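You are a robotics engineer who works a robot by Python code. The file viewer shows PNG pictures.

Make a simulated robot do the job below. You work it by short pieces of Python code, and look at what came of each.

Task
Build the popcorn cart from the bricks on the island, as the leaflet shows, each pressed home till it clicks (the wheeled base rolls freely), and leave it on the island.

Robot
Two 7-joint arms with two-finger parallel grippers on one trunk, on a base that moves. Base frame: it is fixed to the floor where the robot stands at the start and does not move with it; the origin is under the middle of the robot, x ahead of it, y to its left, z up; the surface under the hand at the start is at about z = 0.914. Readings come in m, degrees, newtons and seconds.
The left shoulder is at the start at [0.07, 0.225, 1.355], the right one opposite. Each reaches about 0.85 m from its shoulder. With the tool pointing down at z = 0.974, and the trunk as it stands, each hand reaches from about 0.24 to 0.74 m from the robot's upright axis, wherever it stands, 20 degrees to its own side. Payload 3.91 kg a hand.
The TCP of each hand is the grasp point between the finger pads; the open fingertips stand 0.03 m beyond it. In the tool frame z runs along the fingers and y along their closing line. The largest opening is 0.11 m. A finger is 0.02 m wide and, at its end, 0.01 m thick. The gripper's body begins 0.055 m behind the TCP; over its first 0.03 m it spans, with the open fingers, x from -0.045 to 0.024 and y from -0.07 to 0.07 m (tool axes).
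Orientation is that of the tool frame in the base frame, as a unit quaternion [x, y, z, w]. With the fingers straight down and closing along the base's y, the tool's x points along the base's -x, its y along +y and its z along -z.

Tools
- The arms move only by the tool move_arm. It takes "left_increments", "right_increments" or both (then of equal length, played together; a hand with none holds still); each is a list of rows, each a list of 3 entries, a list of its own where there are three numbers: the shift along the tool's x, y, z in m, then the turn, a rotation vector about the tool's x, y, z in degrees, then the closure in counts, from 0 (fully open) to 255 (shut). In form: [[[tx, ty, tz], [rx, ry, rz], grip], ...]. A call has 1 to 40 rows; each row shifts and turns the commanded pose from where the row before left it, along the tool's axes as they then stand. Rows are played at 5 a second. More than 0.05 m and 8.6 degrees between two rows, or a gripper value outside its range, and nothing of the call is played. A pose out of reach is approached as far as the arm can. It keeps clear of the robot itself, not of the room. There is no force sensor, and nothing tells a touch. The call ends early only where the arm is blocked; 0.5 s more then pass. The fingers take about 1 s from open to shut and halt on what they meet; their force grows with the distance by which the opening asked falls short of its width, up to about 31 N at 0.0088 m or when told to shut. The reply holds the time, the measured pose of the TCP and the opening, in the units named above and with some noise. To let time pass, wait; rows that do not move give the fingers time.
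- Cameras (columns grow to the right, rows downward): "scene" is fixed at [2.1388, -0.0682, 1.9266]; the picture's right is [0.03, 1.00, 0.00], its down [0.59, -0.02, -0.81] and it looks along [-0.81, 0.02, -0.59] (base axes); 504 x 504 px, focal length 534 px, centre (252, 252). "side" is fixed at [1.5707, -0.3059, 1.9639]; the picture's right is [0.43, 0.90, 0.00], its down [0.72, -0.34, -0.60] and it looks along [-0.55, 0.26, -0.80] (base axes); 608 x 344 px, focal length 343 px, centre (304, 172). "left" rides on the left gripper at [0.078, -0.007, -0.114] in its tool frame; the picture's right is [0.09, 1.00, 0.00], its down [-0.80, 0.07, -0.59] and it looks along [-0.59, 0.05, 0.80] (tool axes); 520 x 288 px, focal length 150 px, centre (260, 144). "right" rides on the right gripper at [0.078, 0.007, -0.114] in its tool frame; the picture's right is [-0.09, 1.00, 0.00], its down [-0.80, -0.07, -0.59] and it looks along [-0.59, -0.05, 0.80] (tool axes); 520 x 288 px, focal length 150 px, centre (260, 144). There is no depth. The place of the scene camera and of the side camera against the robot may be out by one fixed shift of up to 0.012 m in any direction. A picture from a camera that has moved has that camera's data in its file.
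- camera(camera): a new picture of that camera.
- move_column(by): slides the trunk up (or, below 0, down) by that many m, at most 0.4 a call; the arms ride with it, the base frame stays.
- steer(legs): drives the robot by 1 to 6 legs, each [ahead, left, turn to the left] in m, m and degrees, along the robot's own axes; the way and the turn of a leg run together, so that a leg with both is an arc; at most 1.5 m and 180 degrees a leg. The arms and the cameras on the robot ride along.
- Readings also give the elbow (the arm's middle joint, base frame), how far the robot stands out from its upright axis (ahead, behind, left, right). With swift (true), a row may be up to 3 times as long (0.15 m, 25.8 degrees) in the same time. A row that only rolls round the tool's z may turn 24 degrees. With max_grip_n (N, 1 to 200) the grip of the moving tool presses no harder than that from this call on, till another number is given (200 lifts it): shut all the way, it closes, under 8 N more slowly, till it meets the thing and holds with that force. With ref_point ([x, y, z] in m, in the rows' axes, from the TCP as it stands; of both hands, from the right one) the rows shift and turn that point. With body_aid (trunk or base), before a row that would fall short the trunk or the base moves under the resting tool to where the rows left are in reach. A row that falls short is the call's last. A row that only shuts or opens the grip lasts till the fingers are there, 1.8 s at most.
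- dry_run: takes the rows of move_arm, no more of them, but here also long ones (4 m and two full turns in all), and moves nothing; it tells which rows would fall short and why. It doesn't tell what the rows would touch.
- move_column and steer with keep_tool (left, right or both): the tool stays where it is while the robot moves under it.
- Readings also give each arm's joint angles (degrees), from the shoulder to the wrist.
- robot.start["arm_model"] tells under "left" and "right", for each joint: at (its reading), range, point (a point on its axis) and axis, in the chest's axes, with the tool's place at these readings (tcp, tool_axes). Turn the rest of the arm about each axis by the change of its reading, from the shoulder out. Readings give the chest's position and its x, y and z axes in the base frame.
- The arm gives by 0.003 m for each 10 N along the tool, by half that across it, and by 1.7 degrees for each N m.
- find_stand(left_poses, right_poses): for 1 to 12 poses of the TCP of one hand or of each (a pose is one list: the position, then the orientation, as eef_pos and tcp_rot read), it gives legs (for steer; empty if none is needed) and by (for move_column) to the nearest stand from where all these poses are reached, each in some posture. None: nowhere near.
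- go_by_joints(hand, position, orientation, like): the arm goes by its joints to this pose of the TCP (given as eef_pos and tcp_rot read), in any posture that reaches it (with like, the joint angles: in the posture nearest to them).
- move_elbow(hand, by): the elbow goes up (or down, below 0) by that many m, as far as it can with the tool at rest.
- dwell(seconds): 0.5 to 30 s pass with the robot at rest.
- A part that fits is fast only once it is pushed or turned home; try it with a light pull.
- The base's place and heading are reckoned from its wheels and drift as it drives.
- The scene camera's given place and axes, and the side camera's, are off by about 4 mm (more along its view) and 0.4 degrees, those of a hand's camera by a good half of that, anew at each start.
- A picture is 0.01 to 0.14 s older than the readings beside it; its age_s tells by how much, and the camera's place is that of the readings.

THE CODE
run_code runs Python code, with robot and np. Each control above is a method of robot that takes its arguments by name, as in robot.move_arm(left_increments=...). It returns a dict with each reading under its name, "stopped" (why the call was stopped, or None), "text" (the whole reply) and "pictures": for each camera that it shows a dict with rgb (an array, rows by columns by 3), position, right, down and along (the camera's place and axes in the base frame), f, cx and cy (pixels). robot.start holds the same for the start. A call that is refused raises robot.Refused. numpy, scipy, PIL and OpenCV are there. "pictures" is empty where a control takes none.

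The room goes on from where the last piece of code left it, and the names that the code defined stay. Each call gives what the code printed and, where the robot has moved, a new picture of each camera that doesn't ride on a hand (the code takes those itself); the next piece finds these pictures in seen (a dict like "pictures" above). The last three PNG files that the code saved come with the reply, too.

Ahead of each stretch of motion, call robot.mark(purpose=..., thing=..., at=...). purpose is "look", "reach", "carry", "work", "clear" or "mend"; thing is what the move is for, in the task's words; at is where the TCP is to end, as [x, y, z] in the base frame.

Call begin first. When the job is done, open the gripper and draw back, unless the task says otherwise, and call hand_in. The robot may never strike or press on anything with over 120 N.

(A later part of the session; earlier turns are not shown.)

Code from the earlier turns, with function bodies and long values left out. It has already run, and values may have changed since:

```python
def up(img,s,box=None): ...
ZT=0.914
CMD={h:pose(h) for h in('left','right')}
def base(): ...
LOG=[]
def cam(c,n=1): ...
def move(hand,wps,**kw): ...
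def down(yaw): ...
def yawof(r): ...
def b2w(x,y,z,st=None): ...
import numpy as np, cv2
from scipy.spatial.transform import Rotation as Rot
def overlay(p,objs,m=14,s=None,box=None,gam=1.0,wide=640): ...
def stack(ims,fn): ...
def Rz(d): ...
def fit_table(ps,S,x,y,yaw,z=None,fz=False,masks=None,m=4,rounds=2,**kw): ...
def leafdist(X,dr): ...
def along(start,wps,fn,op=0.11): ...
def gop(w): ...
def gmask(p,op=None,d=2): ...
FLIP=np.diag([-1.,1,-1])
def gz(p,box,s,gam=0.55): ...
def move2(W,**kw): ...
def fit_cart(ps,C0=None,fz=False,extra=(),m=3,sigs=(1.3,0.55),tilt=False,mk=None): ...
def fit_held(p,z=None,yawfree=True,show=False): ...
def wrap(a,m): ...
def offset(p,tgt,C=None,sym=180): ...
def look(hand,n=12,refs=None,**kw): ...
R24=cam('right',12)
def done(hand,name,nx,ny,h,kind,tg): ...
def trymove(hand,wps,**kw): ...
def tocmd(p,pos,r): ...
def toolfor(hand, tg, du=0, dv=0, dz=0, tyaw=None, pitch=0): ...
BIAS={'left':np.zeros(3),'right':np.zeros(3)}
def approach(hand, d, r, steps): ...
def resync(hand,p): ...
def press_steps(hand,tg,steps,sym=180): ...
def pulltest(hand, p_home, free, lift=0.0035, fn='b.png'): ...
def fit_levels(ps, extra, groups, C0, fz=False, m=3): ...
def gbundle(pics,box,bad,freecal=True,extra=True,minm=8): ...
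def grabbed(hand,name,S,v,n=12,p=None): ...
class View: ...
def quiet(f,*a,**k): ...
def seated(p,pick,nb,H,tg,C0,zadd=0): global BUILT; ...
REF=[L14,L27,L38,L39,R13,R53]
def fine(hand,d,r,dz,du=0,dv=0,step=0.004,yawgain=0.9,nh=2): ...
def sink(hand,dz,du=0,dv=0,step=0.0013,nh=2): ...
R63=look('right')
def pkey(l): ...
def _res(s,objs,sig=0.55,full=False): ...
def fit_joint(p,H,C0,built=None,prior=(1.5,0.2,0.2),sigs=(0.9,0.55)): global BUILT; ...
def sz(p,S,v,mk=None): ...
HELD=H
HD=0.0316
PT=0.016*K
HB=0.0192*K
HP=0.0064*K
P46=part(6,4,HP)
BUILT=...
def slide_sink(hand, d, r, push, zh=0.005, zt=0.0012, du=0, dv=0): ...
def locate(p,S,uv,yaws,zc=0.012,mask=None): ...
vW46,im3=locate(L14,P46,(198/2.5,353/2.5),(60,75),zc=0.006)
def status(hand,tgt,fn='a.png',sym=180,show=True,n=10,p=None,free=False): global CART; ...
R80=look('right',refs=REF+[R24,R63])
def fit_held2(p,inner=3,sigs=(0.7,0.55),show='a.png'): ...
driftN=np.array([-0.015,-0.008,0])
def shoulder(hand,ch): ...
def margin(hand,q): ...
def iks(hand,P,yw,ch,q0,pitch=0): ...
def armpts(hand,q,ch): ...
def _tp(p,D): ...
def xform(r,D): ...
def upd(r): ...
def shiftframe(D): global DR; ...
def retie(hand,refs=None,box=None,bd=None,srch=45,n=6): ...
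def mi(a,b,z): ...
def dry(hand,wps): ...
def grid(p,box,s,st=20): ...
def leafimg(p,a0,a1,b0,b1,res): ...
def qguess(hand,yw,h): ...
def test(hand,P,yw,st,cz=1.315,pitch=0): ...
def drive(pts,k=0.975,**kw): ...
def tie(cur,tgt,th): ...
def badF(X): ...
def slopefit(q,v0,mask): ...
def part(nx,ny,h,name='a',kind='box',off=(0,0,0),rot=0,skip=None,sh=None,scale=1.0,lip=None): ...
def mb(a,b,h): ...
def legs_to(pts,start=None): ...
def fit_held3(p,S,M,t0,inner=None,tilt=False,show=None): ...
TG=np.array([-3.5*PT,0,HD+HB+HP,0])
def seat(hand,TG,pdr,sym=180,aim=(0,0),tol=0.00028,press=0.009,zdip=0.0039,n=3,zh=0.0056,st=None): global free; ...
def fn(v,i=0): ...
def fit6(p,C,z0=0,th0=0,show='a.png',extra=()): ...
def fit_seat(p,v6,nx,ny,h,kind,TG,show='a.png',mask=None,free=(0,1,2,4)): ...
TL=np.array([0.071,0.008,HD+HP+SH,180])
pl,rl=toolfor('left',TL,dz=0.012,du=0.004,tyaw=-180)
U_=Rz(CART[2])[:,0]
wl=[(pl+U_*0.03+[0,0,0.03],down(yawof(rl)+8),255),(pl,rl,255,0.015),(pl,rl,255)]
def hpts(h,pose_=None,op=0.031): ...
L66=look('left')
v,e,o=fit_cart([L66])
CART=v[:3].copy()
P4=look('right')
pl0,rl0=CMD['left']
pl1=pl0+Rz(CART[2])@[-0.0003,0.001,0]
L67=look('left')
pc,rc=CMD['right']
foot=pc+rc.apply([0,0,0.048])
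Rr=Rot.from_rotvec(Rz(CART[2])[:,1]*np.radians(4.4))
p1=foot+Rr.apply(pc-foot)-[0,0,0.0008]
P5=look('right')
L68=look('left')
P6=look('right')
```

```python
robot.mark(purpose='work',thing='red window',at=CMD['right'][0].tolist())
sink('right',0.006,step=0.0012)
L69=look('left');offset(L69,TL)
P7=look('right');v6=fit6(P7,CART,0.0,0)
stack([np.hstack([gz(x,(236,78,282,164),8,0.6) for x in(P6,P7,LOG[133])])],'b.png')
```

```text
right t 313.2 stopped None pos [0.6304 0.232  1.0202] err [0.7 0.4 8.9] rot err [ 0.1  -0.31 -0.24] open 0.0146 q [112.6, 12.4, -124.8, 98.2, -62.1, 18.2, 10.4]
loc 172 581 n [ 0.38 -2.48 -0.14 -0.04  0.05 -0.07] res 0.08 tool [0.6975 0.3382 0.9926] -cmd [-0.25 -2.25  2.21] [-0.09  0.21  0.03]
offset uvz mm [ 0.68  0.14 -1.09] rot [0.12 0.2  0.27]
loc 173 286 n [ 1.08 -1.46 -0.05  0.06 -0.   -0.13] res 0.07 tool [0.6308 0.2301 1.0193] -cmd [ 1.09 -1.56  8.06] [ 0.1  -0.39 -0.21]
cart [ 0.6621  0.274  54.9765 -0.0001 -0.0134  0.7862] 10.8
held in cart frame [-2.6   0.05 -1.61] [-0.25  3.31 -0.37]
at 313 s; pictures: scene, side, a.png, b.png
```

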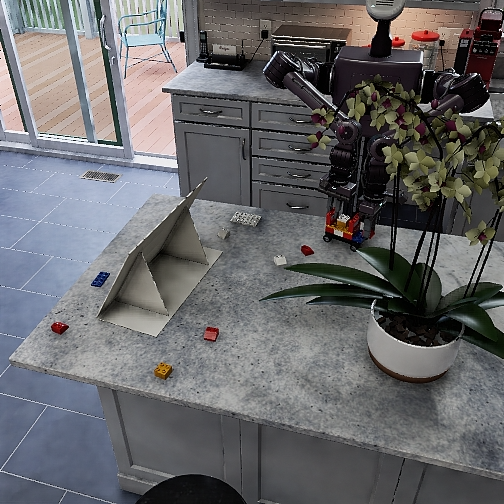

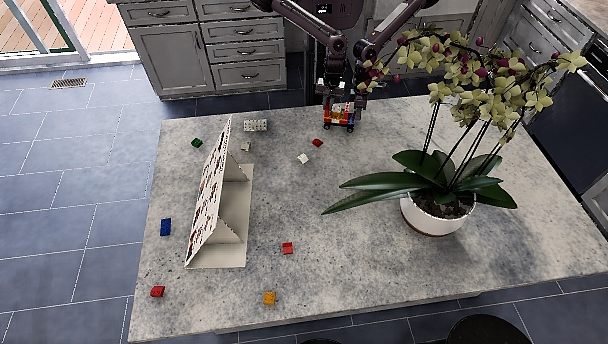

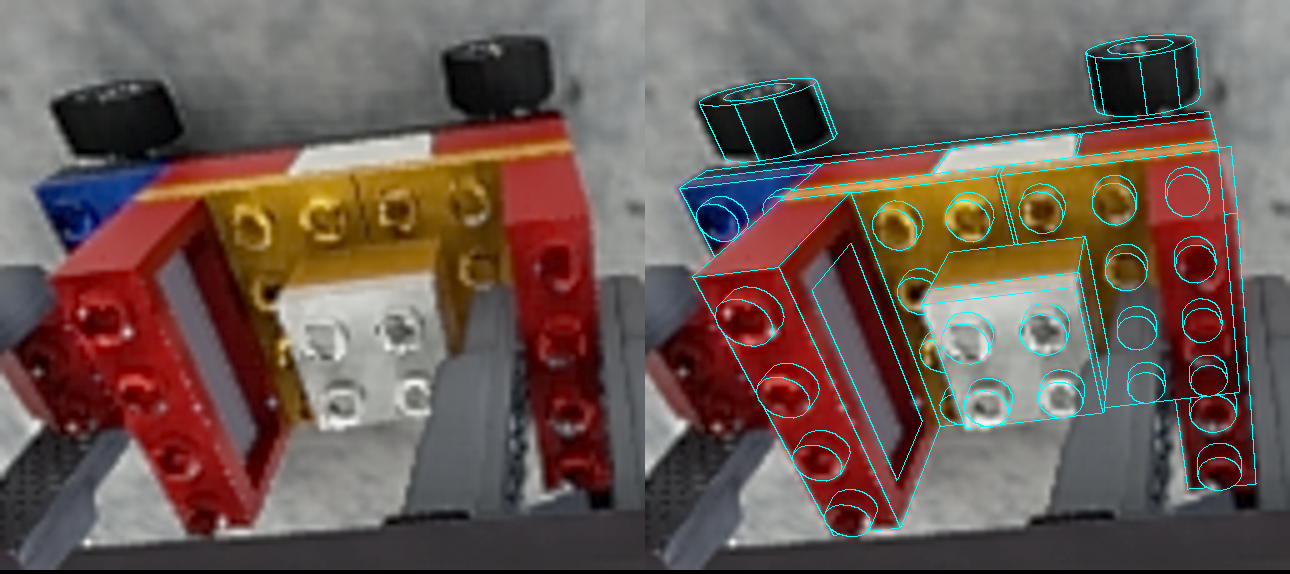

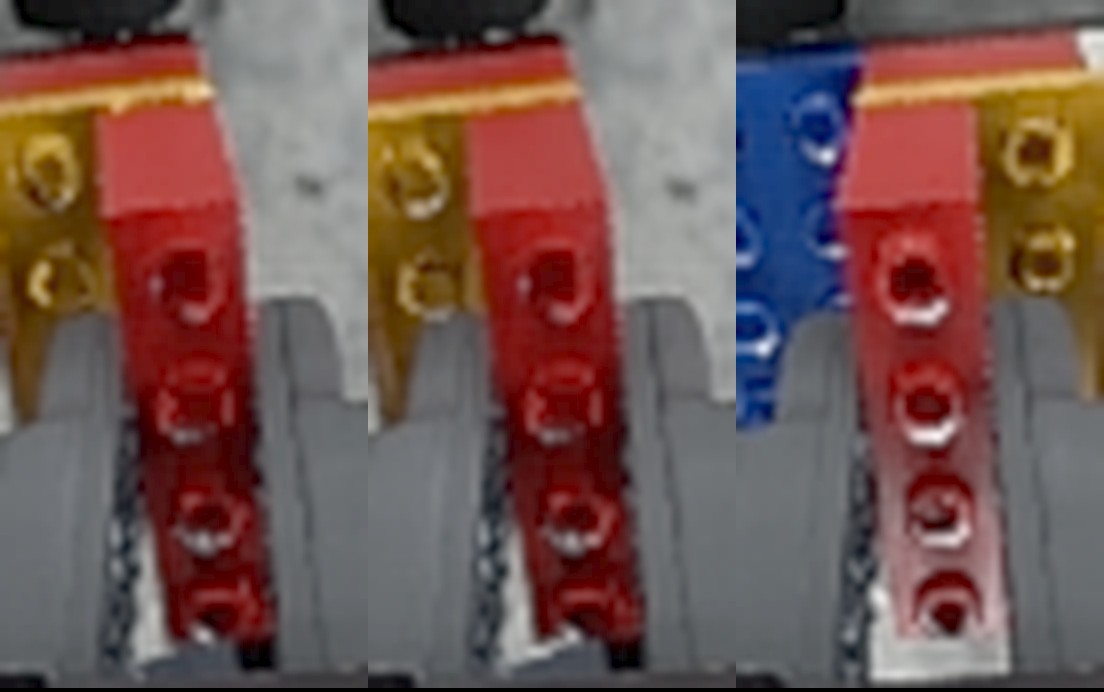

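```python
pc,rc=CMD['right'];pl1,rl1=CMD['left']
p2=pc+[0,0,0.0083];p3=p2+[0,0,0.0032]
r=move2({'right':[(p2,rc,255,0.003),(p2,rc,255),(p2,rc,255),(p3,rc,255,0.002),(p3,rc,255)],'left':[(pl1,rl1,255),(pl1,rl1,255),(pl1+U_*0.004+[0,0,0.016],rl1,255,0.008)]})
P8=look('right');v6=fit6(P8,CART,0.003,0.7)
stack([np.hstack([gz(x,(180,60,290,170),6,0.6) for x in(P7,P8)])],'b.png')
```

```text
right t 314.9 stopped None pos [0.6303 0.2321 1.0218] err [ 0.6  0.5 -1. ] rot err [-0.15  0.02 -0.03] open 0.0146 q [113.1, 12.5, -124.4, 98.8, -62.7, 18.6, 10.6]
left t 314.9 stopped None pos [0.6986 0.3435 1.0069] err [-1.4 -0.2  0.5] rot err [-0.    0.26  0.  ] open 0.0304 q [110.4, 14.3, -126.5, 93.6, -57.7, 17.8, 61.1]
loc 174 291 n [ 0.74 -3.47 -0.22  0.01 -0.02 -0.1 ] res 0.06 tool [0.6308 0.229  1.0222] -cmd [ 1.11 -2.63 -0.54] [-0.07 -0.08 -0.16]
cart [ 0.6611  0.2718 54.9653  0.0015  0.002   2.0139] 11.6
held in cart frame [-2.56  0.01 -1.51] [-0.11  2.39 -0.3 ]
at 315 s; pictures: scene, side, a.png, b.png
```

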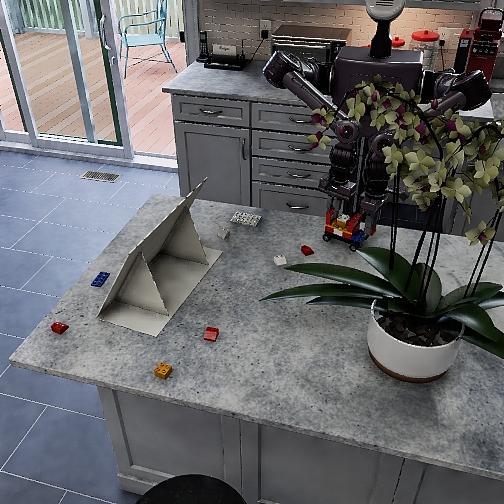

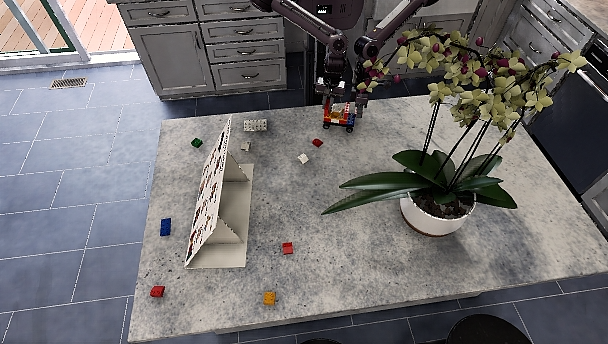

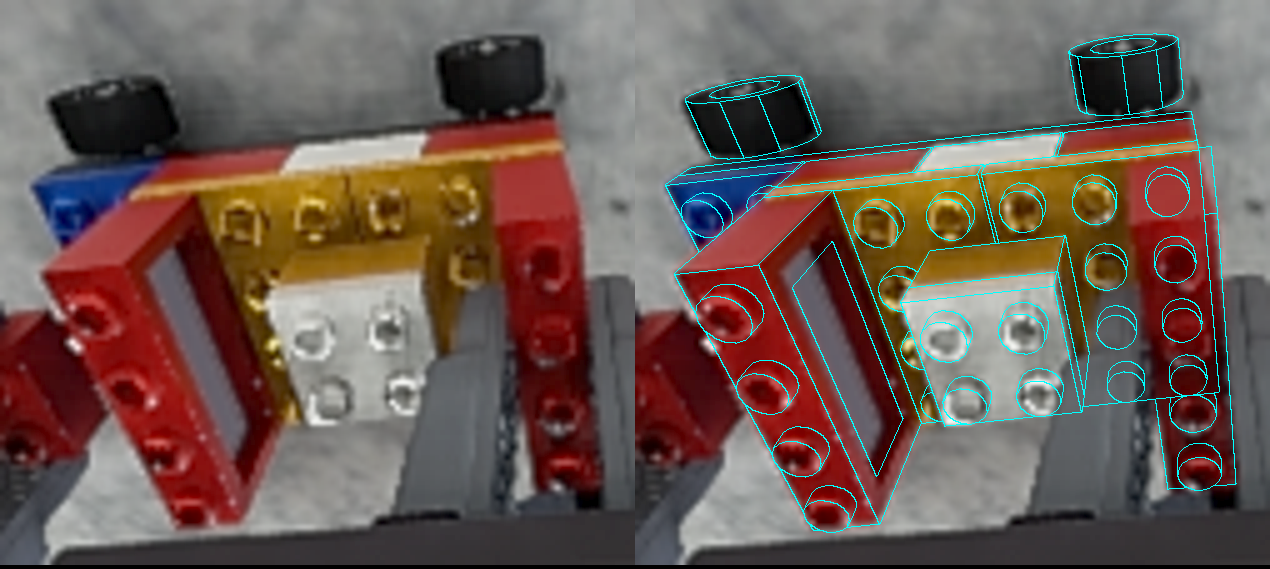

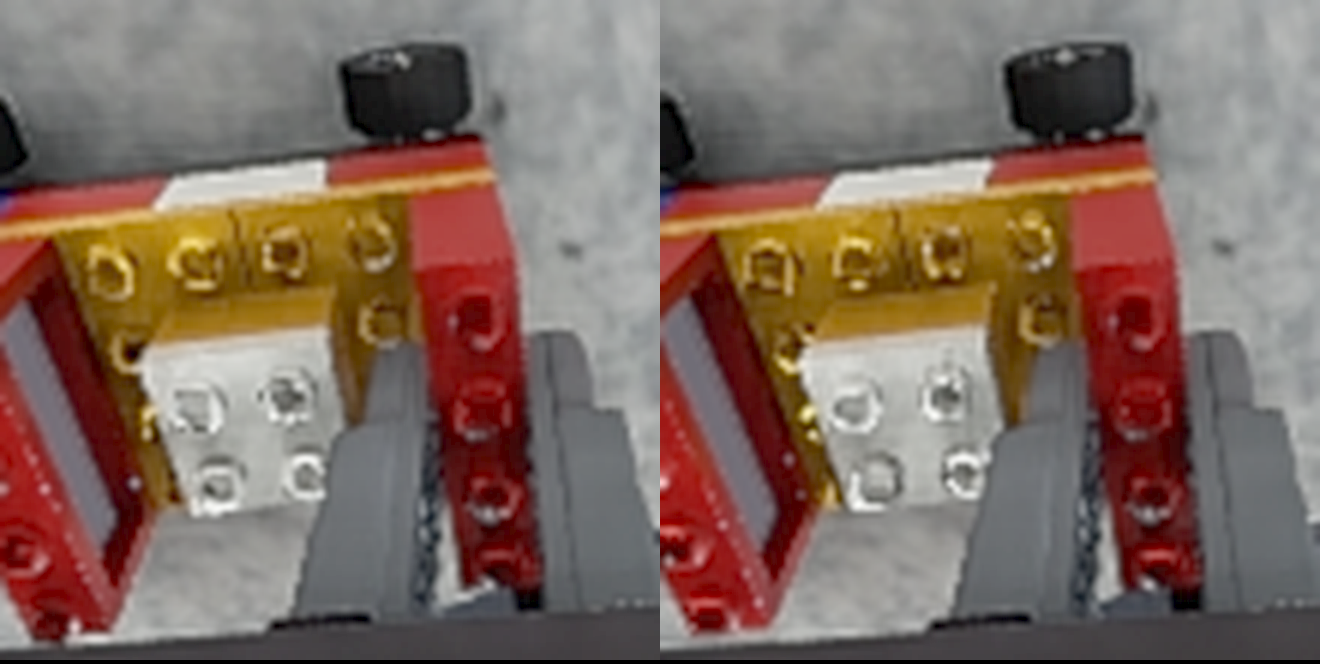

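```python
print(P46[0]['V'].max(0),vW46)
robot.mark(purpose='clear',thing='red window',at=(CMD['right'][0]+[0,0,0.04]).tolist())
pc,rc=CMD['right'];p1=pc-[0,0,0.003];hd=base()[2];pl1,rl1=CMD['left']
r=move2({'right':[(p1,rc,255,0.002),(p1,rc,gop(0.024)),(p1,rc,gop(0.024)),(p1,rc,gop(0.024)),(p1,rc,gop(0.024)),(p1+[0,0,0.02],rc,gop(0.024),0.01),(p1+[0,0,0.045],down(yawof(rc)-4),gop(0.03),0.025)],
         'left':[(pl1+U_*0.035+[0,0,0.035],rl1,255),(b2w(0.39,0.15,1.085),down(hd-48),255)]})
done('right','red window',1,4,2*HB,'win',TG)
R103=look('right');v,e,o=fit_cart([R103]);CART=v[:3].copy();print(CART,e)
fit_levels([R103],(),[[6],[7],[8],[9]],CART)
stack([overlay(R103['q'],o,gam=0.7,m=6,wide=760)],'a.png')
```

```text
[0.0474 0.0314 0.0064] [ 0.5251 -0.0549 69.5699]
right t 318.1 stopped None pos [0.6295 0.2321 1.0649] err [-0.2  0.5  0.1] rot err [ 0.08  0.22 -0.09] open 0.0307 q [116.8, 18.5, -120.3, 103.0, -63.8, 20.1, 14.0]
left t 318.1 stopped None pos [0.6325 0.453  1.0839] err [ 0.9 -1.8 -1.1] rot err [ 0.13  0.19 -0.25] open 0.0304 q [120.6, 40.1, -117.8, 123.6, -71.5, 15.2, 122.2]
loc 175 558 n [ 0.34 -3.81 -1.06  0.1   0.11 -0.04] res 0.08 tool [0.6304 0.2299 1.0643] -cmd [ 0.64 -1.71 -0.47] [ 0.17  0.2  -0.24]
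[ 0.6631  0.2751 54.7384] 9.58244184535651
levels [ 0.6631  0.2751 54.7421] [ 0.84  0.11 -0.04 -0.09] 9.6
at 318 s; pictures: scene, side, a.png
```

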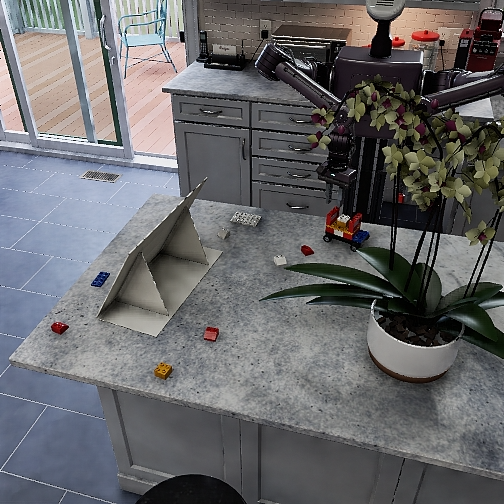

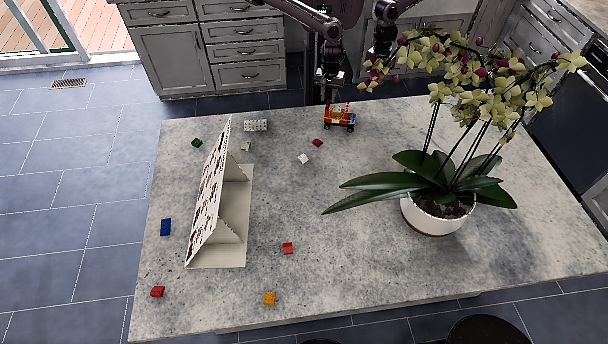

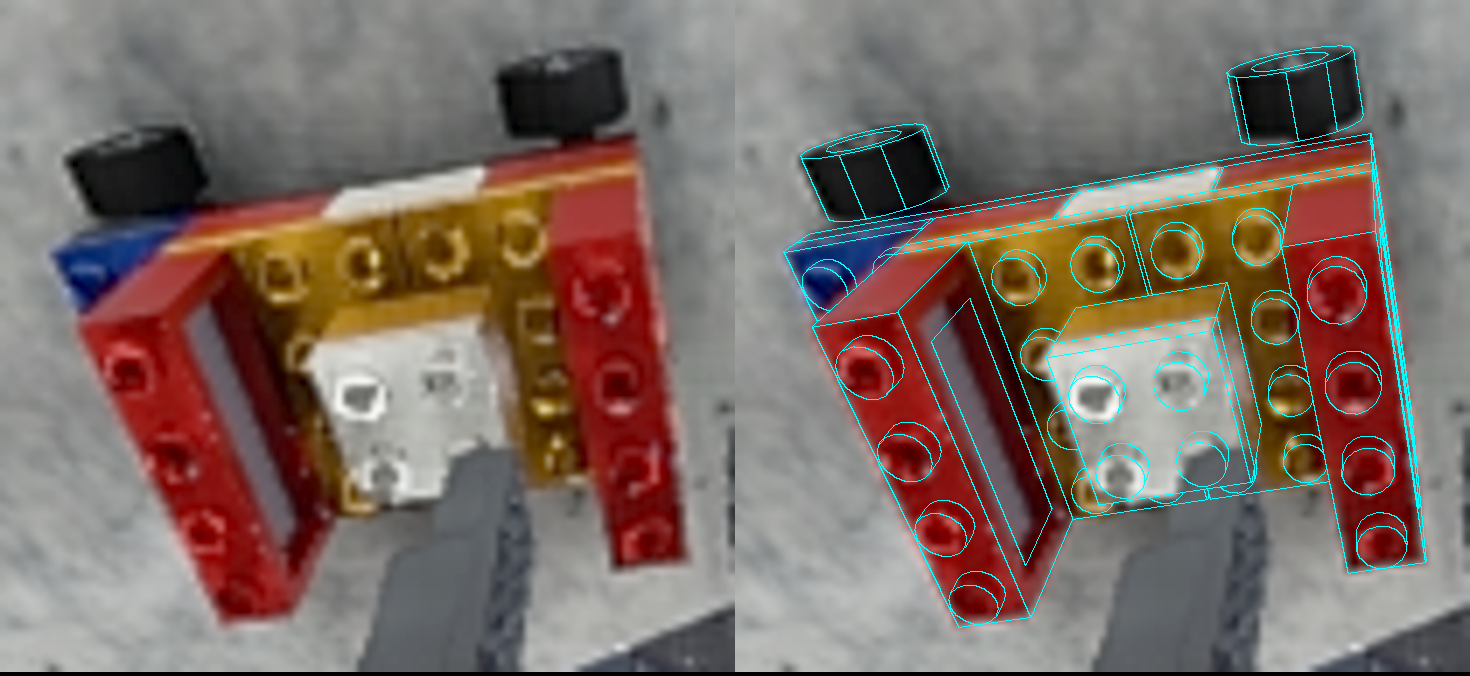

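```python
B_=BUILT;BUILT=B_[:-1];w=fit_seat(R103,np.r_[CART,0,0,0],1,4,2*HB,'win',TG,free=(0,4),show=None);BUILT=B_
g=gop(0.085);ph=np.r_[vW46[:2]-BIAS['right'][:2],0.98];p0,r0=CMD['right']
wps=[(np.r_[p0[:2]*0.6+ph[:2]*0.4,1.06],down(112),g),(ph,down(vW46[2]),g,0.035),(ph,down(vW46[2]),g)]
print(along(CMD['right'],wps,lambda X:leafdist(X,driftN),0.085))
robot.mark(purpose='reach',thing='white 4x6 roof plate',at=np.r_[vW46[:2],0.945].tolist())
r=trymove('right',wps)
RR=REF+[R24,R63,R80]
R104=look('right',refs=RR)
v,e,o=fit_table([R104['q']],P46,*vW46,masks=[gmask(R104)]);print(v,e)
v2,e,o=fit_table([R104['q']],P46,*v,fz=True,masks=[gmask(R104)]);print(v2,e);stack([overlay(R104['q'],o,wide=600)],'a.png')
```

```text
cart [ 0.6628  0.275  54.8627 -0.0003  0.1019  0.4193] part {0: -0.03, 4: -0.57} 9.5
[np.float64(0.206), np.float64(0.157), np.float64(0.157)]
right t 321.4 stopped None pos [ 0.5225 -0.0522  0.9816] err [-0.9  1.   1.6] rot err [0.   0.   0.02] open 0.0852 q [109.0, 65.6, -127.8, 102.6, -68.4, 3.1, 37.8]
loc 176 496 n [ 0.89 -0.66 -0.51  0.04 -0.02 -0.09] res 0.07 tool [ 0.5241 -0.0532  0.9816] -cmd [ 0.74 -0.05  1.57] [-0.02 -0.11 -0.  ]
[ 0.525  -0.0559 69.6075] 13.812188863931473
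[ 0.5251 -0.0556 69.573   0.9132] 13.693592591887526
at 321 s; pictures: scene, side, a.png
```

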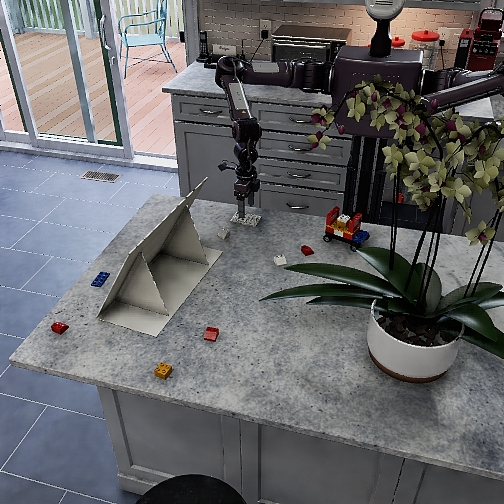

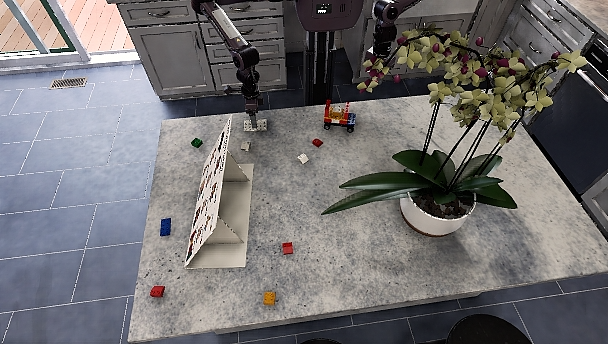

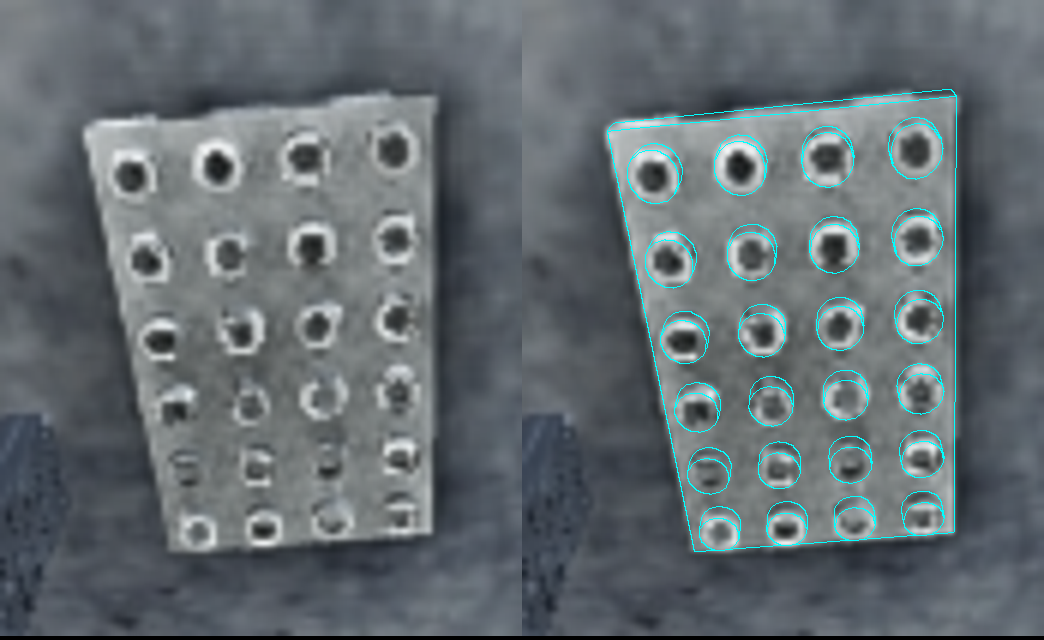

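```python
vW46=v
pc,rc=tocmd(R104,np.r_[v[:2],ZT+0.030+0.0035],down(v[2]))
r=trymove('right',[(pc+[0,0,0.012],rc,gop(0.08),0.012),(pc,rc,gop(0.078),0.006),(pc,rc,gop(0.078))])
R105=look('right',refs=RR+[R104])
pc,rc=tocmd(R105,np.r_[v[:2],ZT+0.030+0.0012],down(v[2]))
r=trymove('right',[(pc,rc,gop(0.074),0.003),(pc,rc,gop(0.074)),(pc,rc,255)])
R106=look('right',refs=RR+[R104])
pt,Mt=R106['tool'];t=Mt.T@(np.r_[v[:2],ZT]-pt);print(t);t[1]=0
HELD['right']=dict(name='roof plate',S=P46,M=FLIP@Rz(0),t=t,pick=R106)
print(fit_held(R106)[1]);M_,t_=fit_held2(R106,inner=4)
```

```text
right t 323.2 stopped None pos [ 0.5237 -0.0562  0.946 ] err [-0.6 -0.3  0.1] rot err [ 0.29 -0.22 -0.02] open 0.0785 q [102.2, 64.8, -125.9, 99.5, -64.2, 1.1, 36.1]
loc 177 587 n [ 0.72 -1.45 -0.22 -0.02  0.16 -0.03] res 0.07 tool [ 0.5253 -0.056   0.9468] -cmd [ 1.03 -0.13  0.82] [ 0.2  -0.18 -0.06]
right t 324.6 stopped None pos [ 0.5248 -0.055   0.9459] err [0.8 0.8 1.5] rot err [-0.03 -0.16 -0.08] open 0.0627 q [102.0, 64.5, -125.9, 99.4, -64.2, 0.9, 36.2]
loc 178 589 n [ 0.33 -0.65  0.76  0.16 -0.07 -0.02] res 0.08 tool [ 0.5256 -0.056   0.9459] -cmd [ 1.57 -0.19  1.5 ] [-0.06 -0.23 -0.11]
[0.0001 0.0007 0.0319]
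held t [ 0.31  0.02 31.88] dyaw -0.07 rms 14.8
[0.0003 0.     0.0319]
held t [ 0.2   0.02 31.88] dyaw -0.02 rms 13.1
at 325 s; pictures: scene, side, a.png
```

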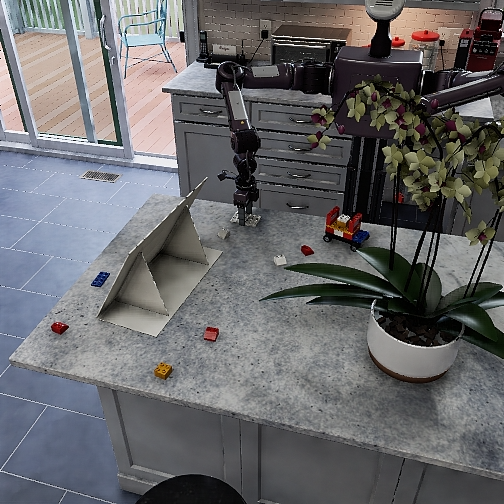

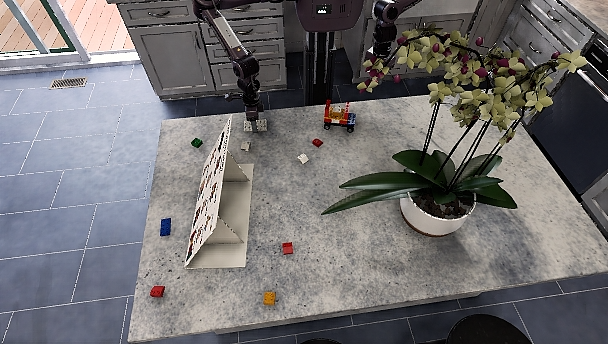

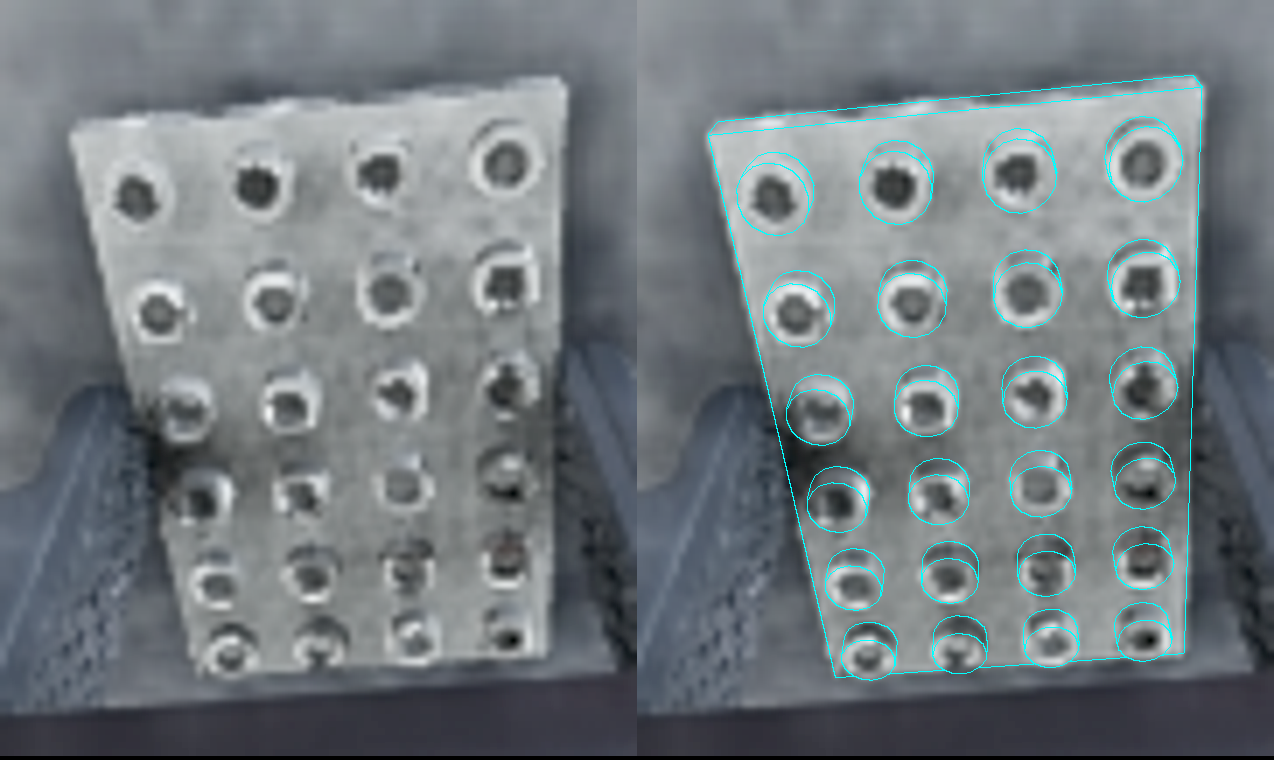

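```python
HELD['right']['t']=np.array([0.00022,0,0.03188]);BIAS['right']=np.array([0.001,-0.0018,-0.0003])
TG=np.array([-PT,0,HD+3*HB+HP,0]);CART0=CART.copy()
ph,rh=toolfor('right',TG,dz=0.016,tyaw=0);p0,r0=CMD['right']
wps=[(p0+[0.002,0.005,0.025],r0,255,0.025),(np.r_[p0[:2]*0.5+ph[:2]*0.5,1.065],down(61),255),(ph+[0,0,0.016],rh,255,0.035),(ph,rh,255,0.009),(ph,rh,255),(ph,rh,255)]
robot.mark(purpose='carry',thing='white 4x6 roof plate',at=(ph-[0,0,0.016]).tolist())
r=trymove('right',wps)
if r: p,d,r=status('right',TG);offset(p,TG,C=CART0)
```

```text
right t 328.6 stopped None pos [0.6519 0.263  1.0578] err [-1.2 -1.1  0.3] rot err [-0.16  0.31  0.08] open 0.0627 q [109.3, 13.6, -112.8, 94.5, -70.7, 17.3, 97.5]
[179] offset [-0.7   0.   16.24] rot [0.04 0.24 0.1 ] | cart [ 0.6629  0.2754 54.6655] held d [-0.01 -0.02 -0.01] rms 14.1 | tool-cmd [ 0.43 -2.   -0.07] n [ 0.7 -1.7  0.6  0.1  0.  -0.1]
offset uvz mm [-0.63  0.37 16.24] rot [0.04 0.24 0.02]
at 329 s; pictures: scene, side, a.png
```

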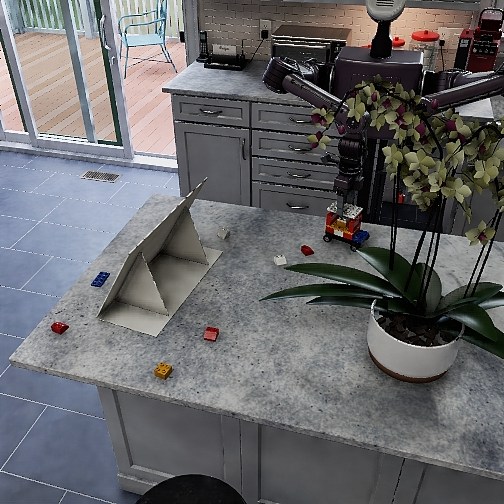

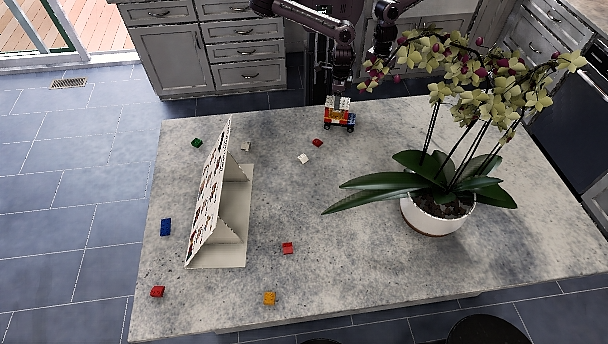

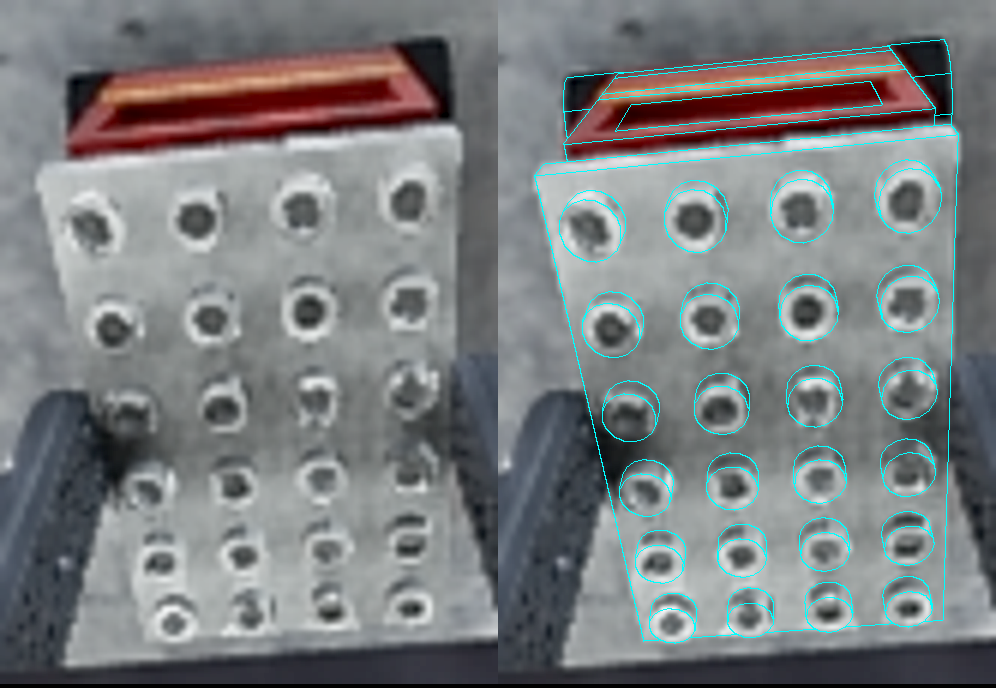

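```python
fine('right',d+[0,0.00015,0],r,0.0062)
p,d,r=status('right',TG,show=False);offset(p,TG,C=CART0)
robot.mark(purpose='work',thing='white 4x6 roof plate',at=(CMD['right'][0]-[0,0,0.006]).tolist())
p,d,r,ok=seat('right',TG,(p,d,r),aim=(0,-0.0001),press=0)
```

```text
right t 329.7 stopped None pos [0.6541 0.2627 1.048 ] err [ 0.5 -1.9  0.6] rot err [-0.21  0.15  0.08] open 0.0627 q [108.2, 13.4, -113.3, 94.0, -70.0, 16.3, 97.3]
[180] offset [-1.29 -1.27  6.3 ] rot [0.02 0.23 0.28] | cart [ 0.663   0.2752 54.4969] held d [-0.02 -0.02 -0.01] rms 13.7 | tool-cmd [ 0.64 -3.86  0.03] n [ 0.6 -2.5 -0.4 -0.1 -0.1 -0.2]
offset uvz mm [-1.31 -1.04  6.3 ] rot [0.02 0.23 0.02]
right t 330.4 stopped None pos [0.6522 0.2654 1.0471] err [-1.2 -0.9 -0. ] rot err [-0.21  0.15  0.08] open 0.0627 q [108.1, 13.1, -113.2, 94.0, -70.0, 16.2, 97.6]
[181] offset [0.36 0.48 5.68] rot [0.02 0.24 0.02] | cart [ 0.6628  0.2754 54.7366] held d [-0.01 -0.02 -0.01] rms 14.0 | tool-cmd [ 0.25 -3.05 -0.28] n [ 0.1 -2.2  1.9  0.1 -0.1 -0.1]
right t 331.3 stopped None pos [0.6547 0.2653 1.0468] err [ 1.1 -0.4 -0.2] rot err [-0.    0.26  0.08] open 0.0627 q [108.0, 13.0, -113.2, 93.7, -70.0, 16.2, 97.4]
[182] offset [ 0.29 -0.3   5.05] rot [0.05 0.22 0.04] | cart [ 0.6628  0.2754 54.7055] held d [-0.01 -0.02 -0.01] rms 14.3 | tool-cmd [ 0.63 -2.98 -0.83] n [-0.5 -1.8 -0.1  0.1 -0.1  0. ]
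right t 332.0 stopped None pos [0.653  0.2645 1.049 ] err [-0.3 -1.   1.4] rot err [-0.1   0.2   0.08] open 0.0627 q [108.2, 13.2, -113.1, 93.9, -70.1, 16.3, 97.5]
[183] offset [-0.17 -0.02  6.54] rot [0.03 0.24 0.05] | cart [ 0.6629  0.2754 54.7217] held d [-0.   -0.02 -0.02] rms 14.2 | tool-cmd [ 0.52 -3.05  0.11] n [ 0.1 -2.4 -0.5 -0.  -0.  -0.1]
right t 333.3 stopped None pos [0.6542 0.2649 1.0444] err [ 0.8 -0.7  1.6] rot err [-0.31  0.36  0.03] open 0.0627 q [107.8, 12.8, -113.3, 93.4, -70.1, 16.1, 97.4]
[184] offset [ 0.35 -0.09  3.92] rot [-0.08  0.39 -0.02] | cart [ 0.6631  0.2758 54.7745] held d [-0.   -0.02 -0.01] rms 14.2 | tool-cmd [ 1.03 -2.23  2.33] n [-0.2 -2.2  0.4 -0.  -0.1 -0. ]
no dip
at 333 s; pictures: scene, side, a.png
```

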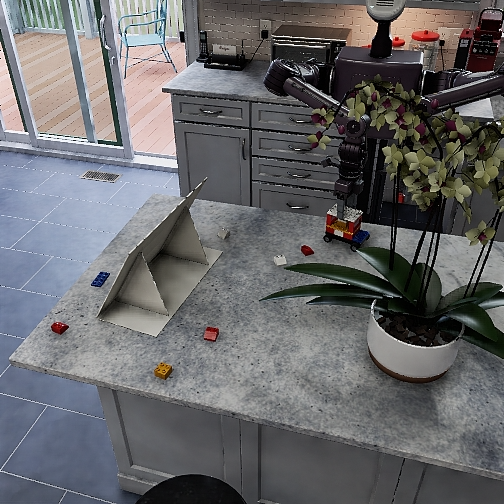

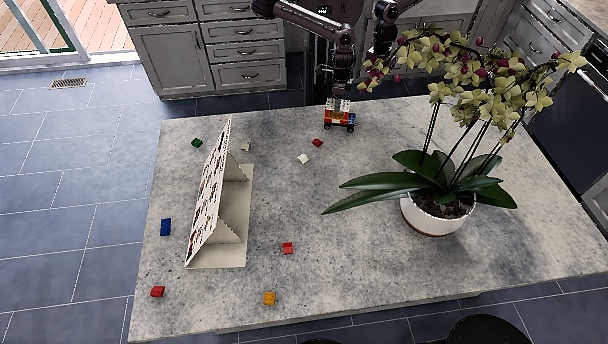

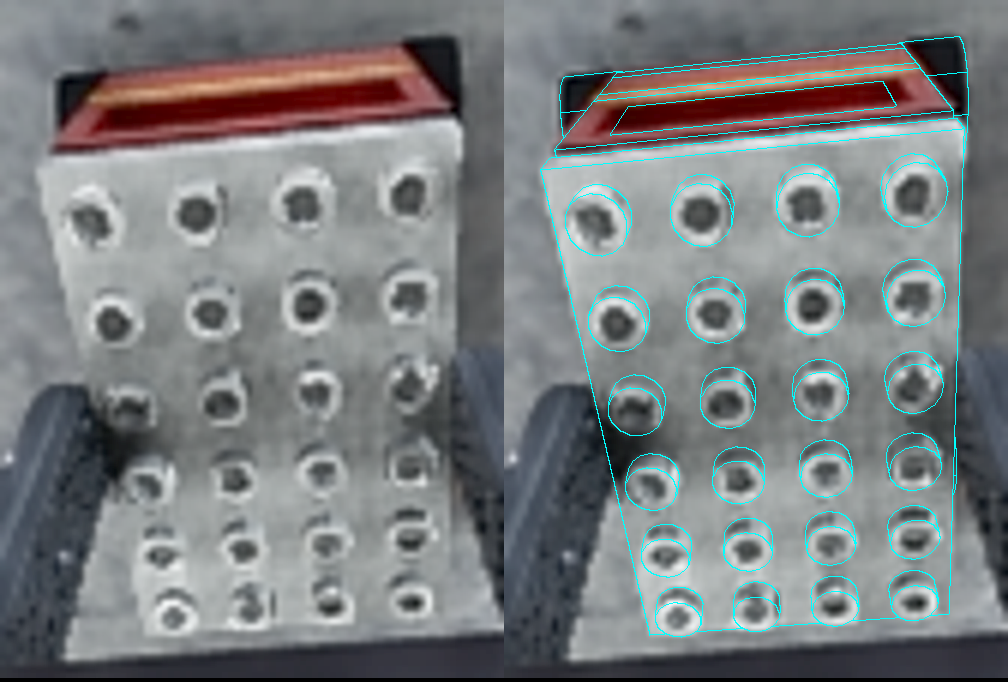

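```python
sink('right',0.003,du=-0.0004)
p,d,r=status('right',TG,show=False);status('right',TG,p=p,free=True,show=False)
```

```text
right t 334.4 stopped None pos [0.6535 0.2665 1.046 ] err [0.4 1.2 6.2] rot err [-0.46  0.15  0.18] open 0.0627 q [107.6, 12.5, -113.4, 93.0, -70.1, 16.1, 97.2]
[185] offset [ 0.41 -0.22  3.63] rot [-0.17  0.48 -0.03] | cart [ 0.6634  0.2763 54.7981] held d [-0.01 -0.03 -0.01] rms 14.6 | tool-cmd [ 1.65 -1.32  5.04] n [ 0.4 -3.1  1.   0.  -0.  -0.1]
[185] offset [ 0.37 -0.21  3.63] rot [-0.17  0.48  0.04] | cart [ 0.6634  0.2763 54.7647] held d [-0.02 -0.06 -0.04] rms 14.7 | tool-cmd [ 1.65 -1.32  5.04] n [ 0.4 -3.1  1.   0.  -0.  -0.1]
at 334 s; pictures: scene, side
```

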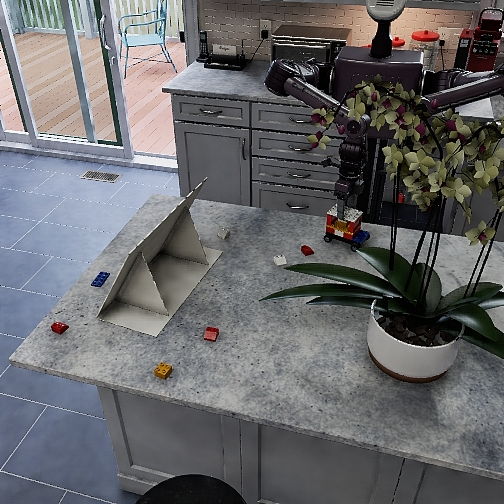

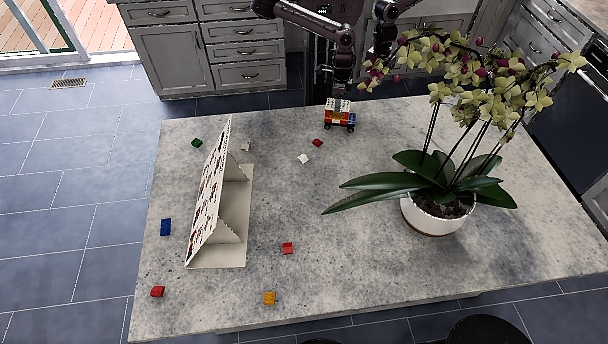

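```python
sink('right',0.008,step=0.0016,du=-0.0005)
p,d,r=status('right',TG)
```

```text
right t 336.1 stopped None pos [0.6544 0.2666 1.0442] err [ 1.6  1.7 12.4] rot err [-0.31  0.1   0.08] open 0.0627 q [107.3, 12.7, -113.4, 93.0, -69.8, 15.6, 97.2]
[186] offset [ 1.02 -0.19  1.63] rot [-0.27  0.21 -0.13] | cart [ 0.6634  0.2764 54.8931] held d [-0.52 -0.02 -0.05] rms 16.8 | tool-cmd [ 1.88 -0.8  11.04] n [ 0.8 -2.3  0.6  0.1 -0.1 -0. ]
at 336 s; pictures: scene, side, a.png
```

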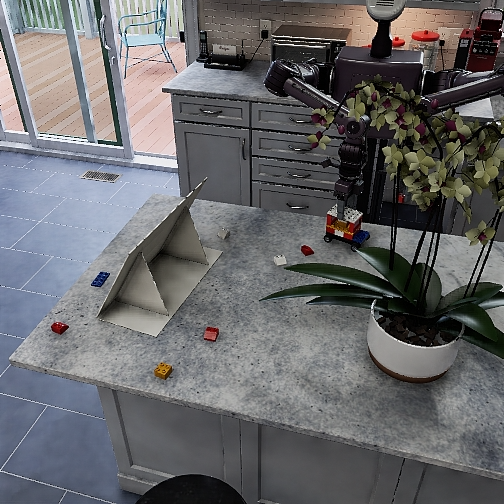

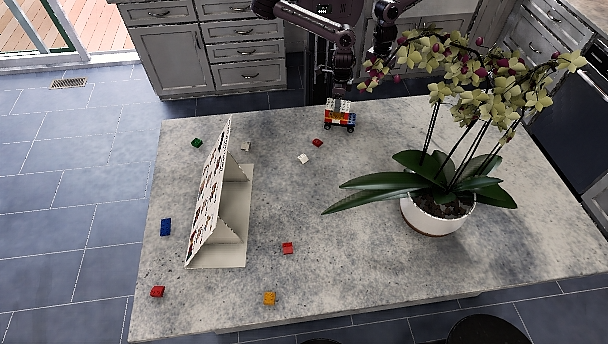

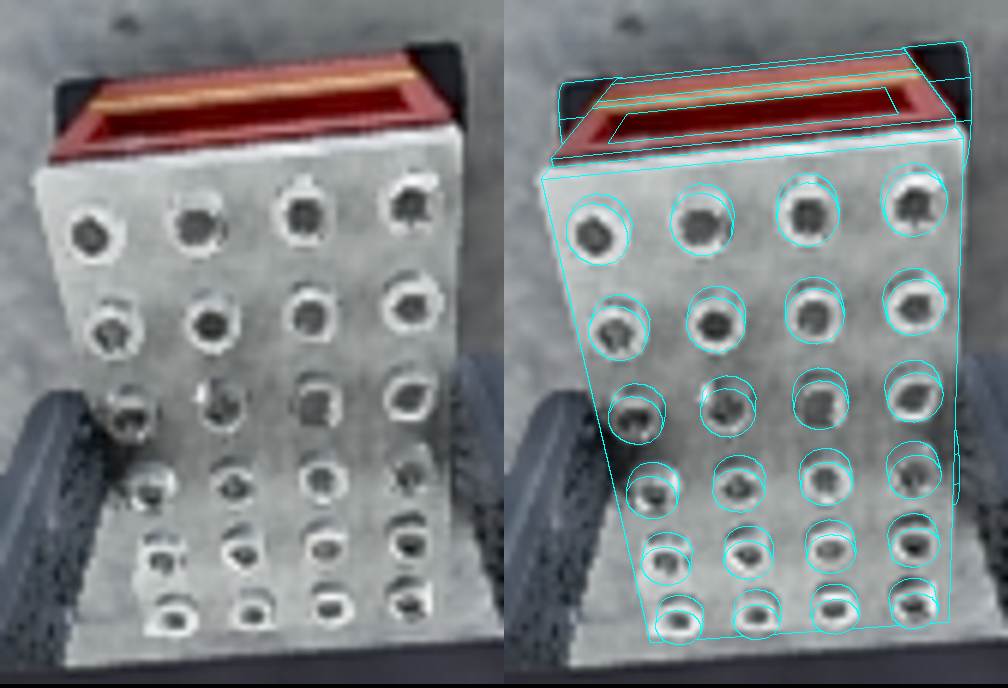

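```python
for p_ in(LOG[183],LOG[185],p): fit_held3(p_,P46,FLIP@Rz(0),HELD['right']['t'],tilt=True)
for p_ in(LOG[183],LOG[185],p): w=fit_seat(p_,np.r_[p_['cart'],0,0,0],6,4,HP,'box',TG,free=(0,1,2,3,4,5))
sd3=cam('side',10);sc3=cam('scene',10)
stack([np.hstack([gz(sc3,(315,185,385,255),9,0.9),gz(sd3,(305,70,375,140),9,0.9)])],'b.png')
L70=cam('left',10);up(L70['rgb'],2).save('c.png')
```

```text
183 [-0.09 -0.04 32.29] [-0.13 -0.4 ] 15.4
185 [-0.08 -0.06 32.32] [-0.1  -0.35] 15.9
186 [ 0.1  -0.02 31.96] [-0.17  2.  ] 15.7
cart [ 0.6621  0.2749 54.7129  0.0001  0.4717  0.8916] part {0: -0.87, 1: 0.4, 2: 6.23, 3: 0.09, 4: -0.7, 5: 0.23} 14.2
cart [ 0.6622  0.2754 54.9349 -0.0001  0.4436  1.5357] part {0: -0.35, 1: 0.11, 2: 2.94, 3: -0.3, 4: -1.54, 5: -0.05} 14.8
cart [ 0.6625  0.2759 54.8893  0.0004  0.6957  1.2702] part {0: -0.74, 1: 0.57, 2: 0.95, 3: -0.7, 4: 1.04, 5: 0.04} 14.4
at 336 s; pictures: a.png, b.png, c.png
```

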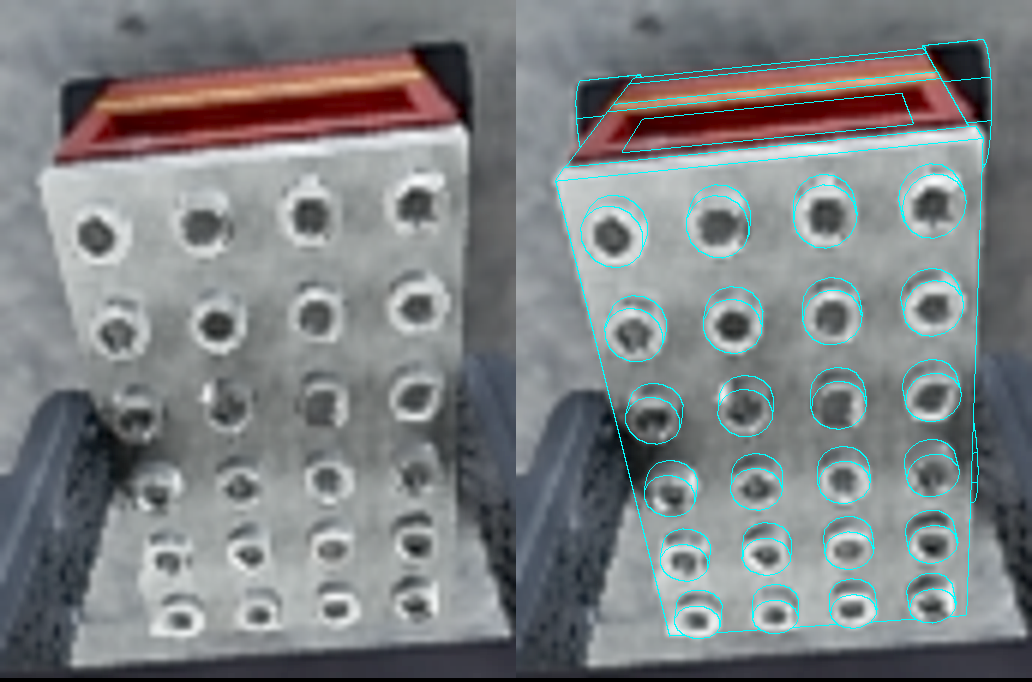

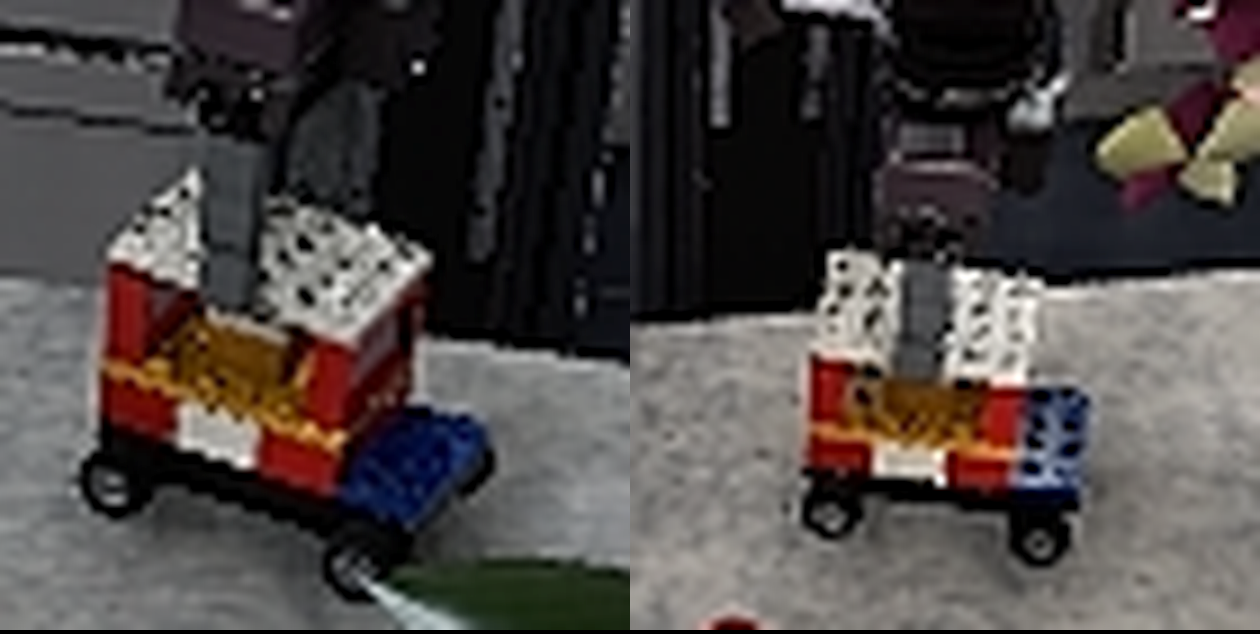

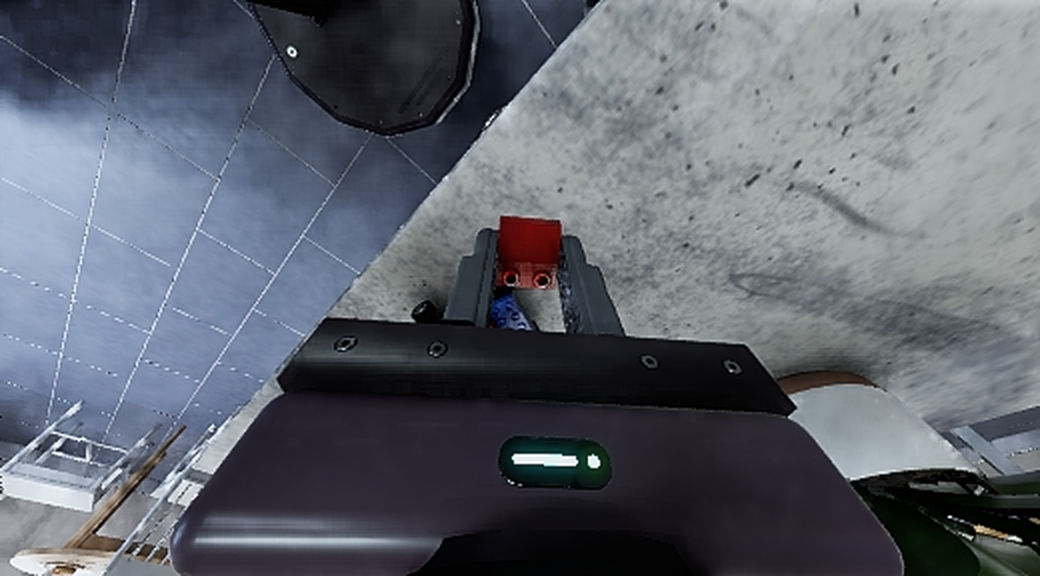

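```python
sink('right',0.005,step=0.00125)
p,d,r=status('right',TG);fit_held3(p,P46,FLIP@Rz(0),HELD['right']['t'],tilt=True)
```

```text
right t 337.4 stopped None pos [0.6553 0.2669 1.0426] err [ 2.5  2.  15.8] rot err [ 0.   -0.26  0.08] open 0.0627 q [107.1, 12.8, -113.3, 92.8, -69.5, 15.5, 97.0]
[190] offset [ 1.1  -0.2   1.45] rot [-0.27 -0.22 -0.2 ] | cart [ 0.6641  0.2773 54.9681] held d [-0.65 -0.08 -0.06] rms 17.2 | tool-cmd [ 2.38 -0.16 15.86] n [-0.1 -1.1 -0.   0.  -0.1 -0. ]
190 [ 0.   -0.07 32.03] [-0.19  2.26] 15.1
at 337 s; pictures: scene, side, a.png
```

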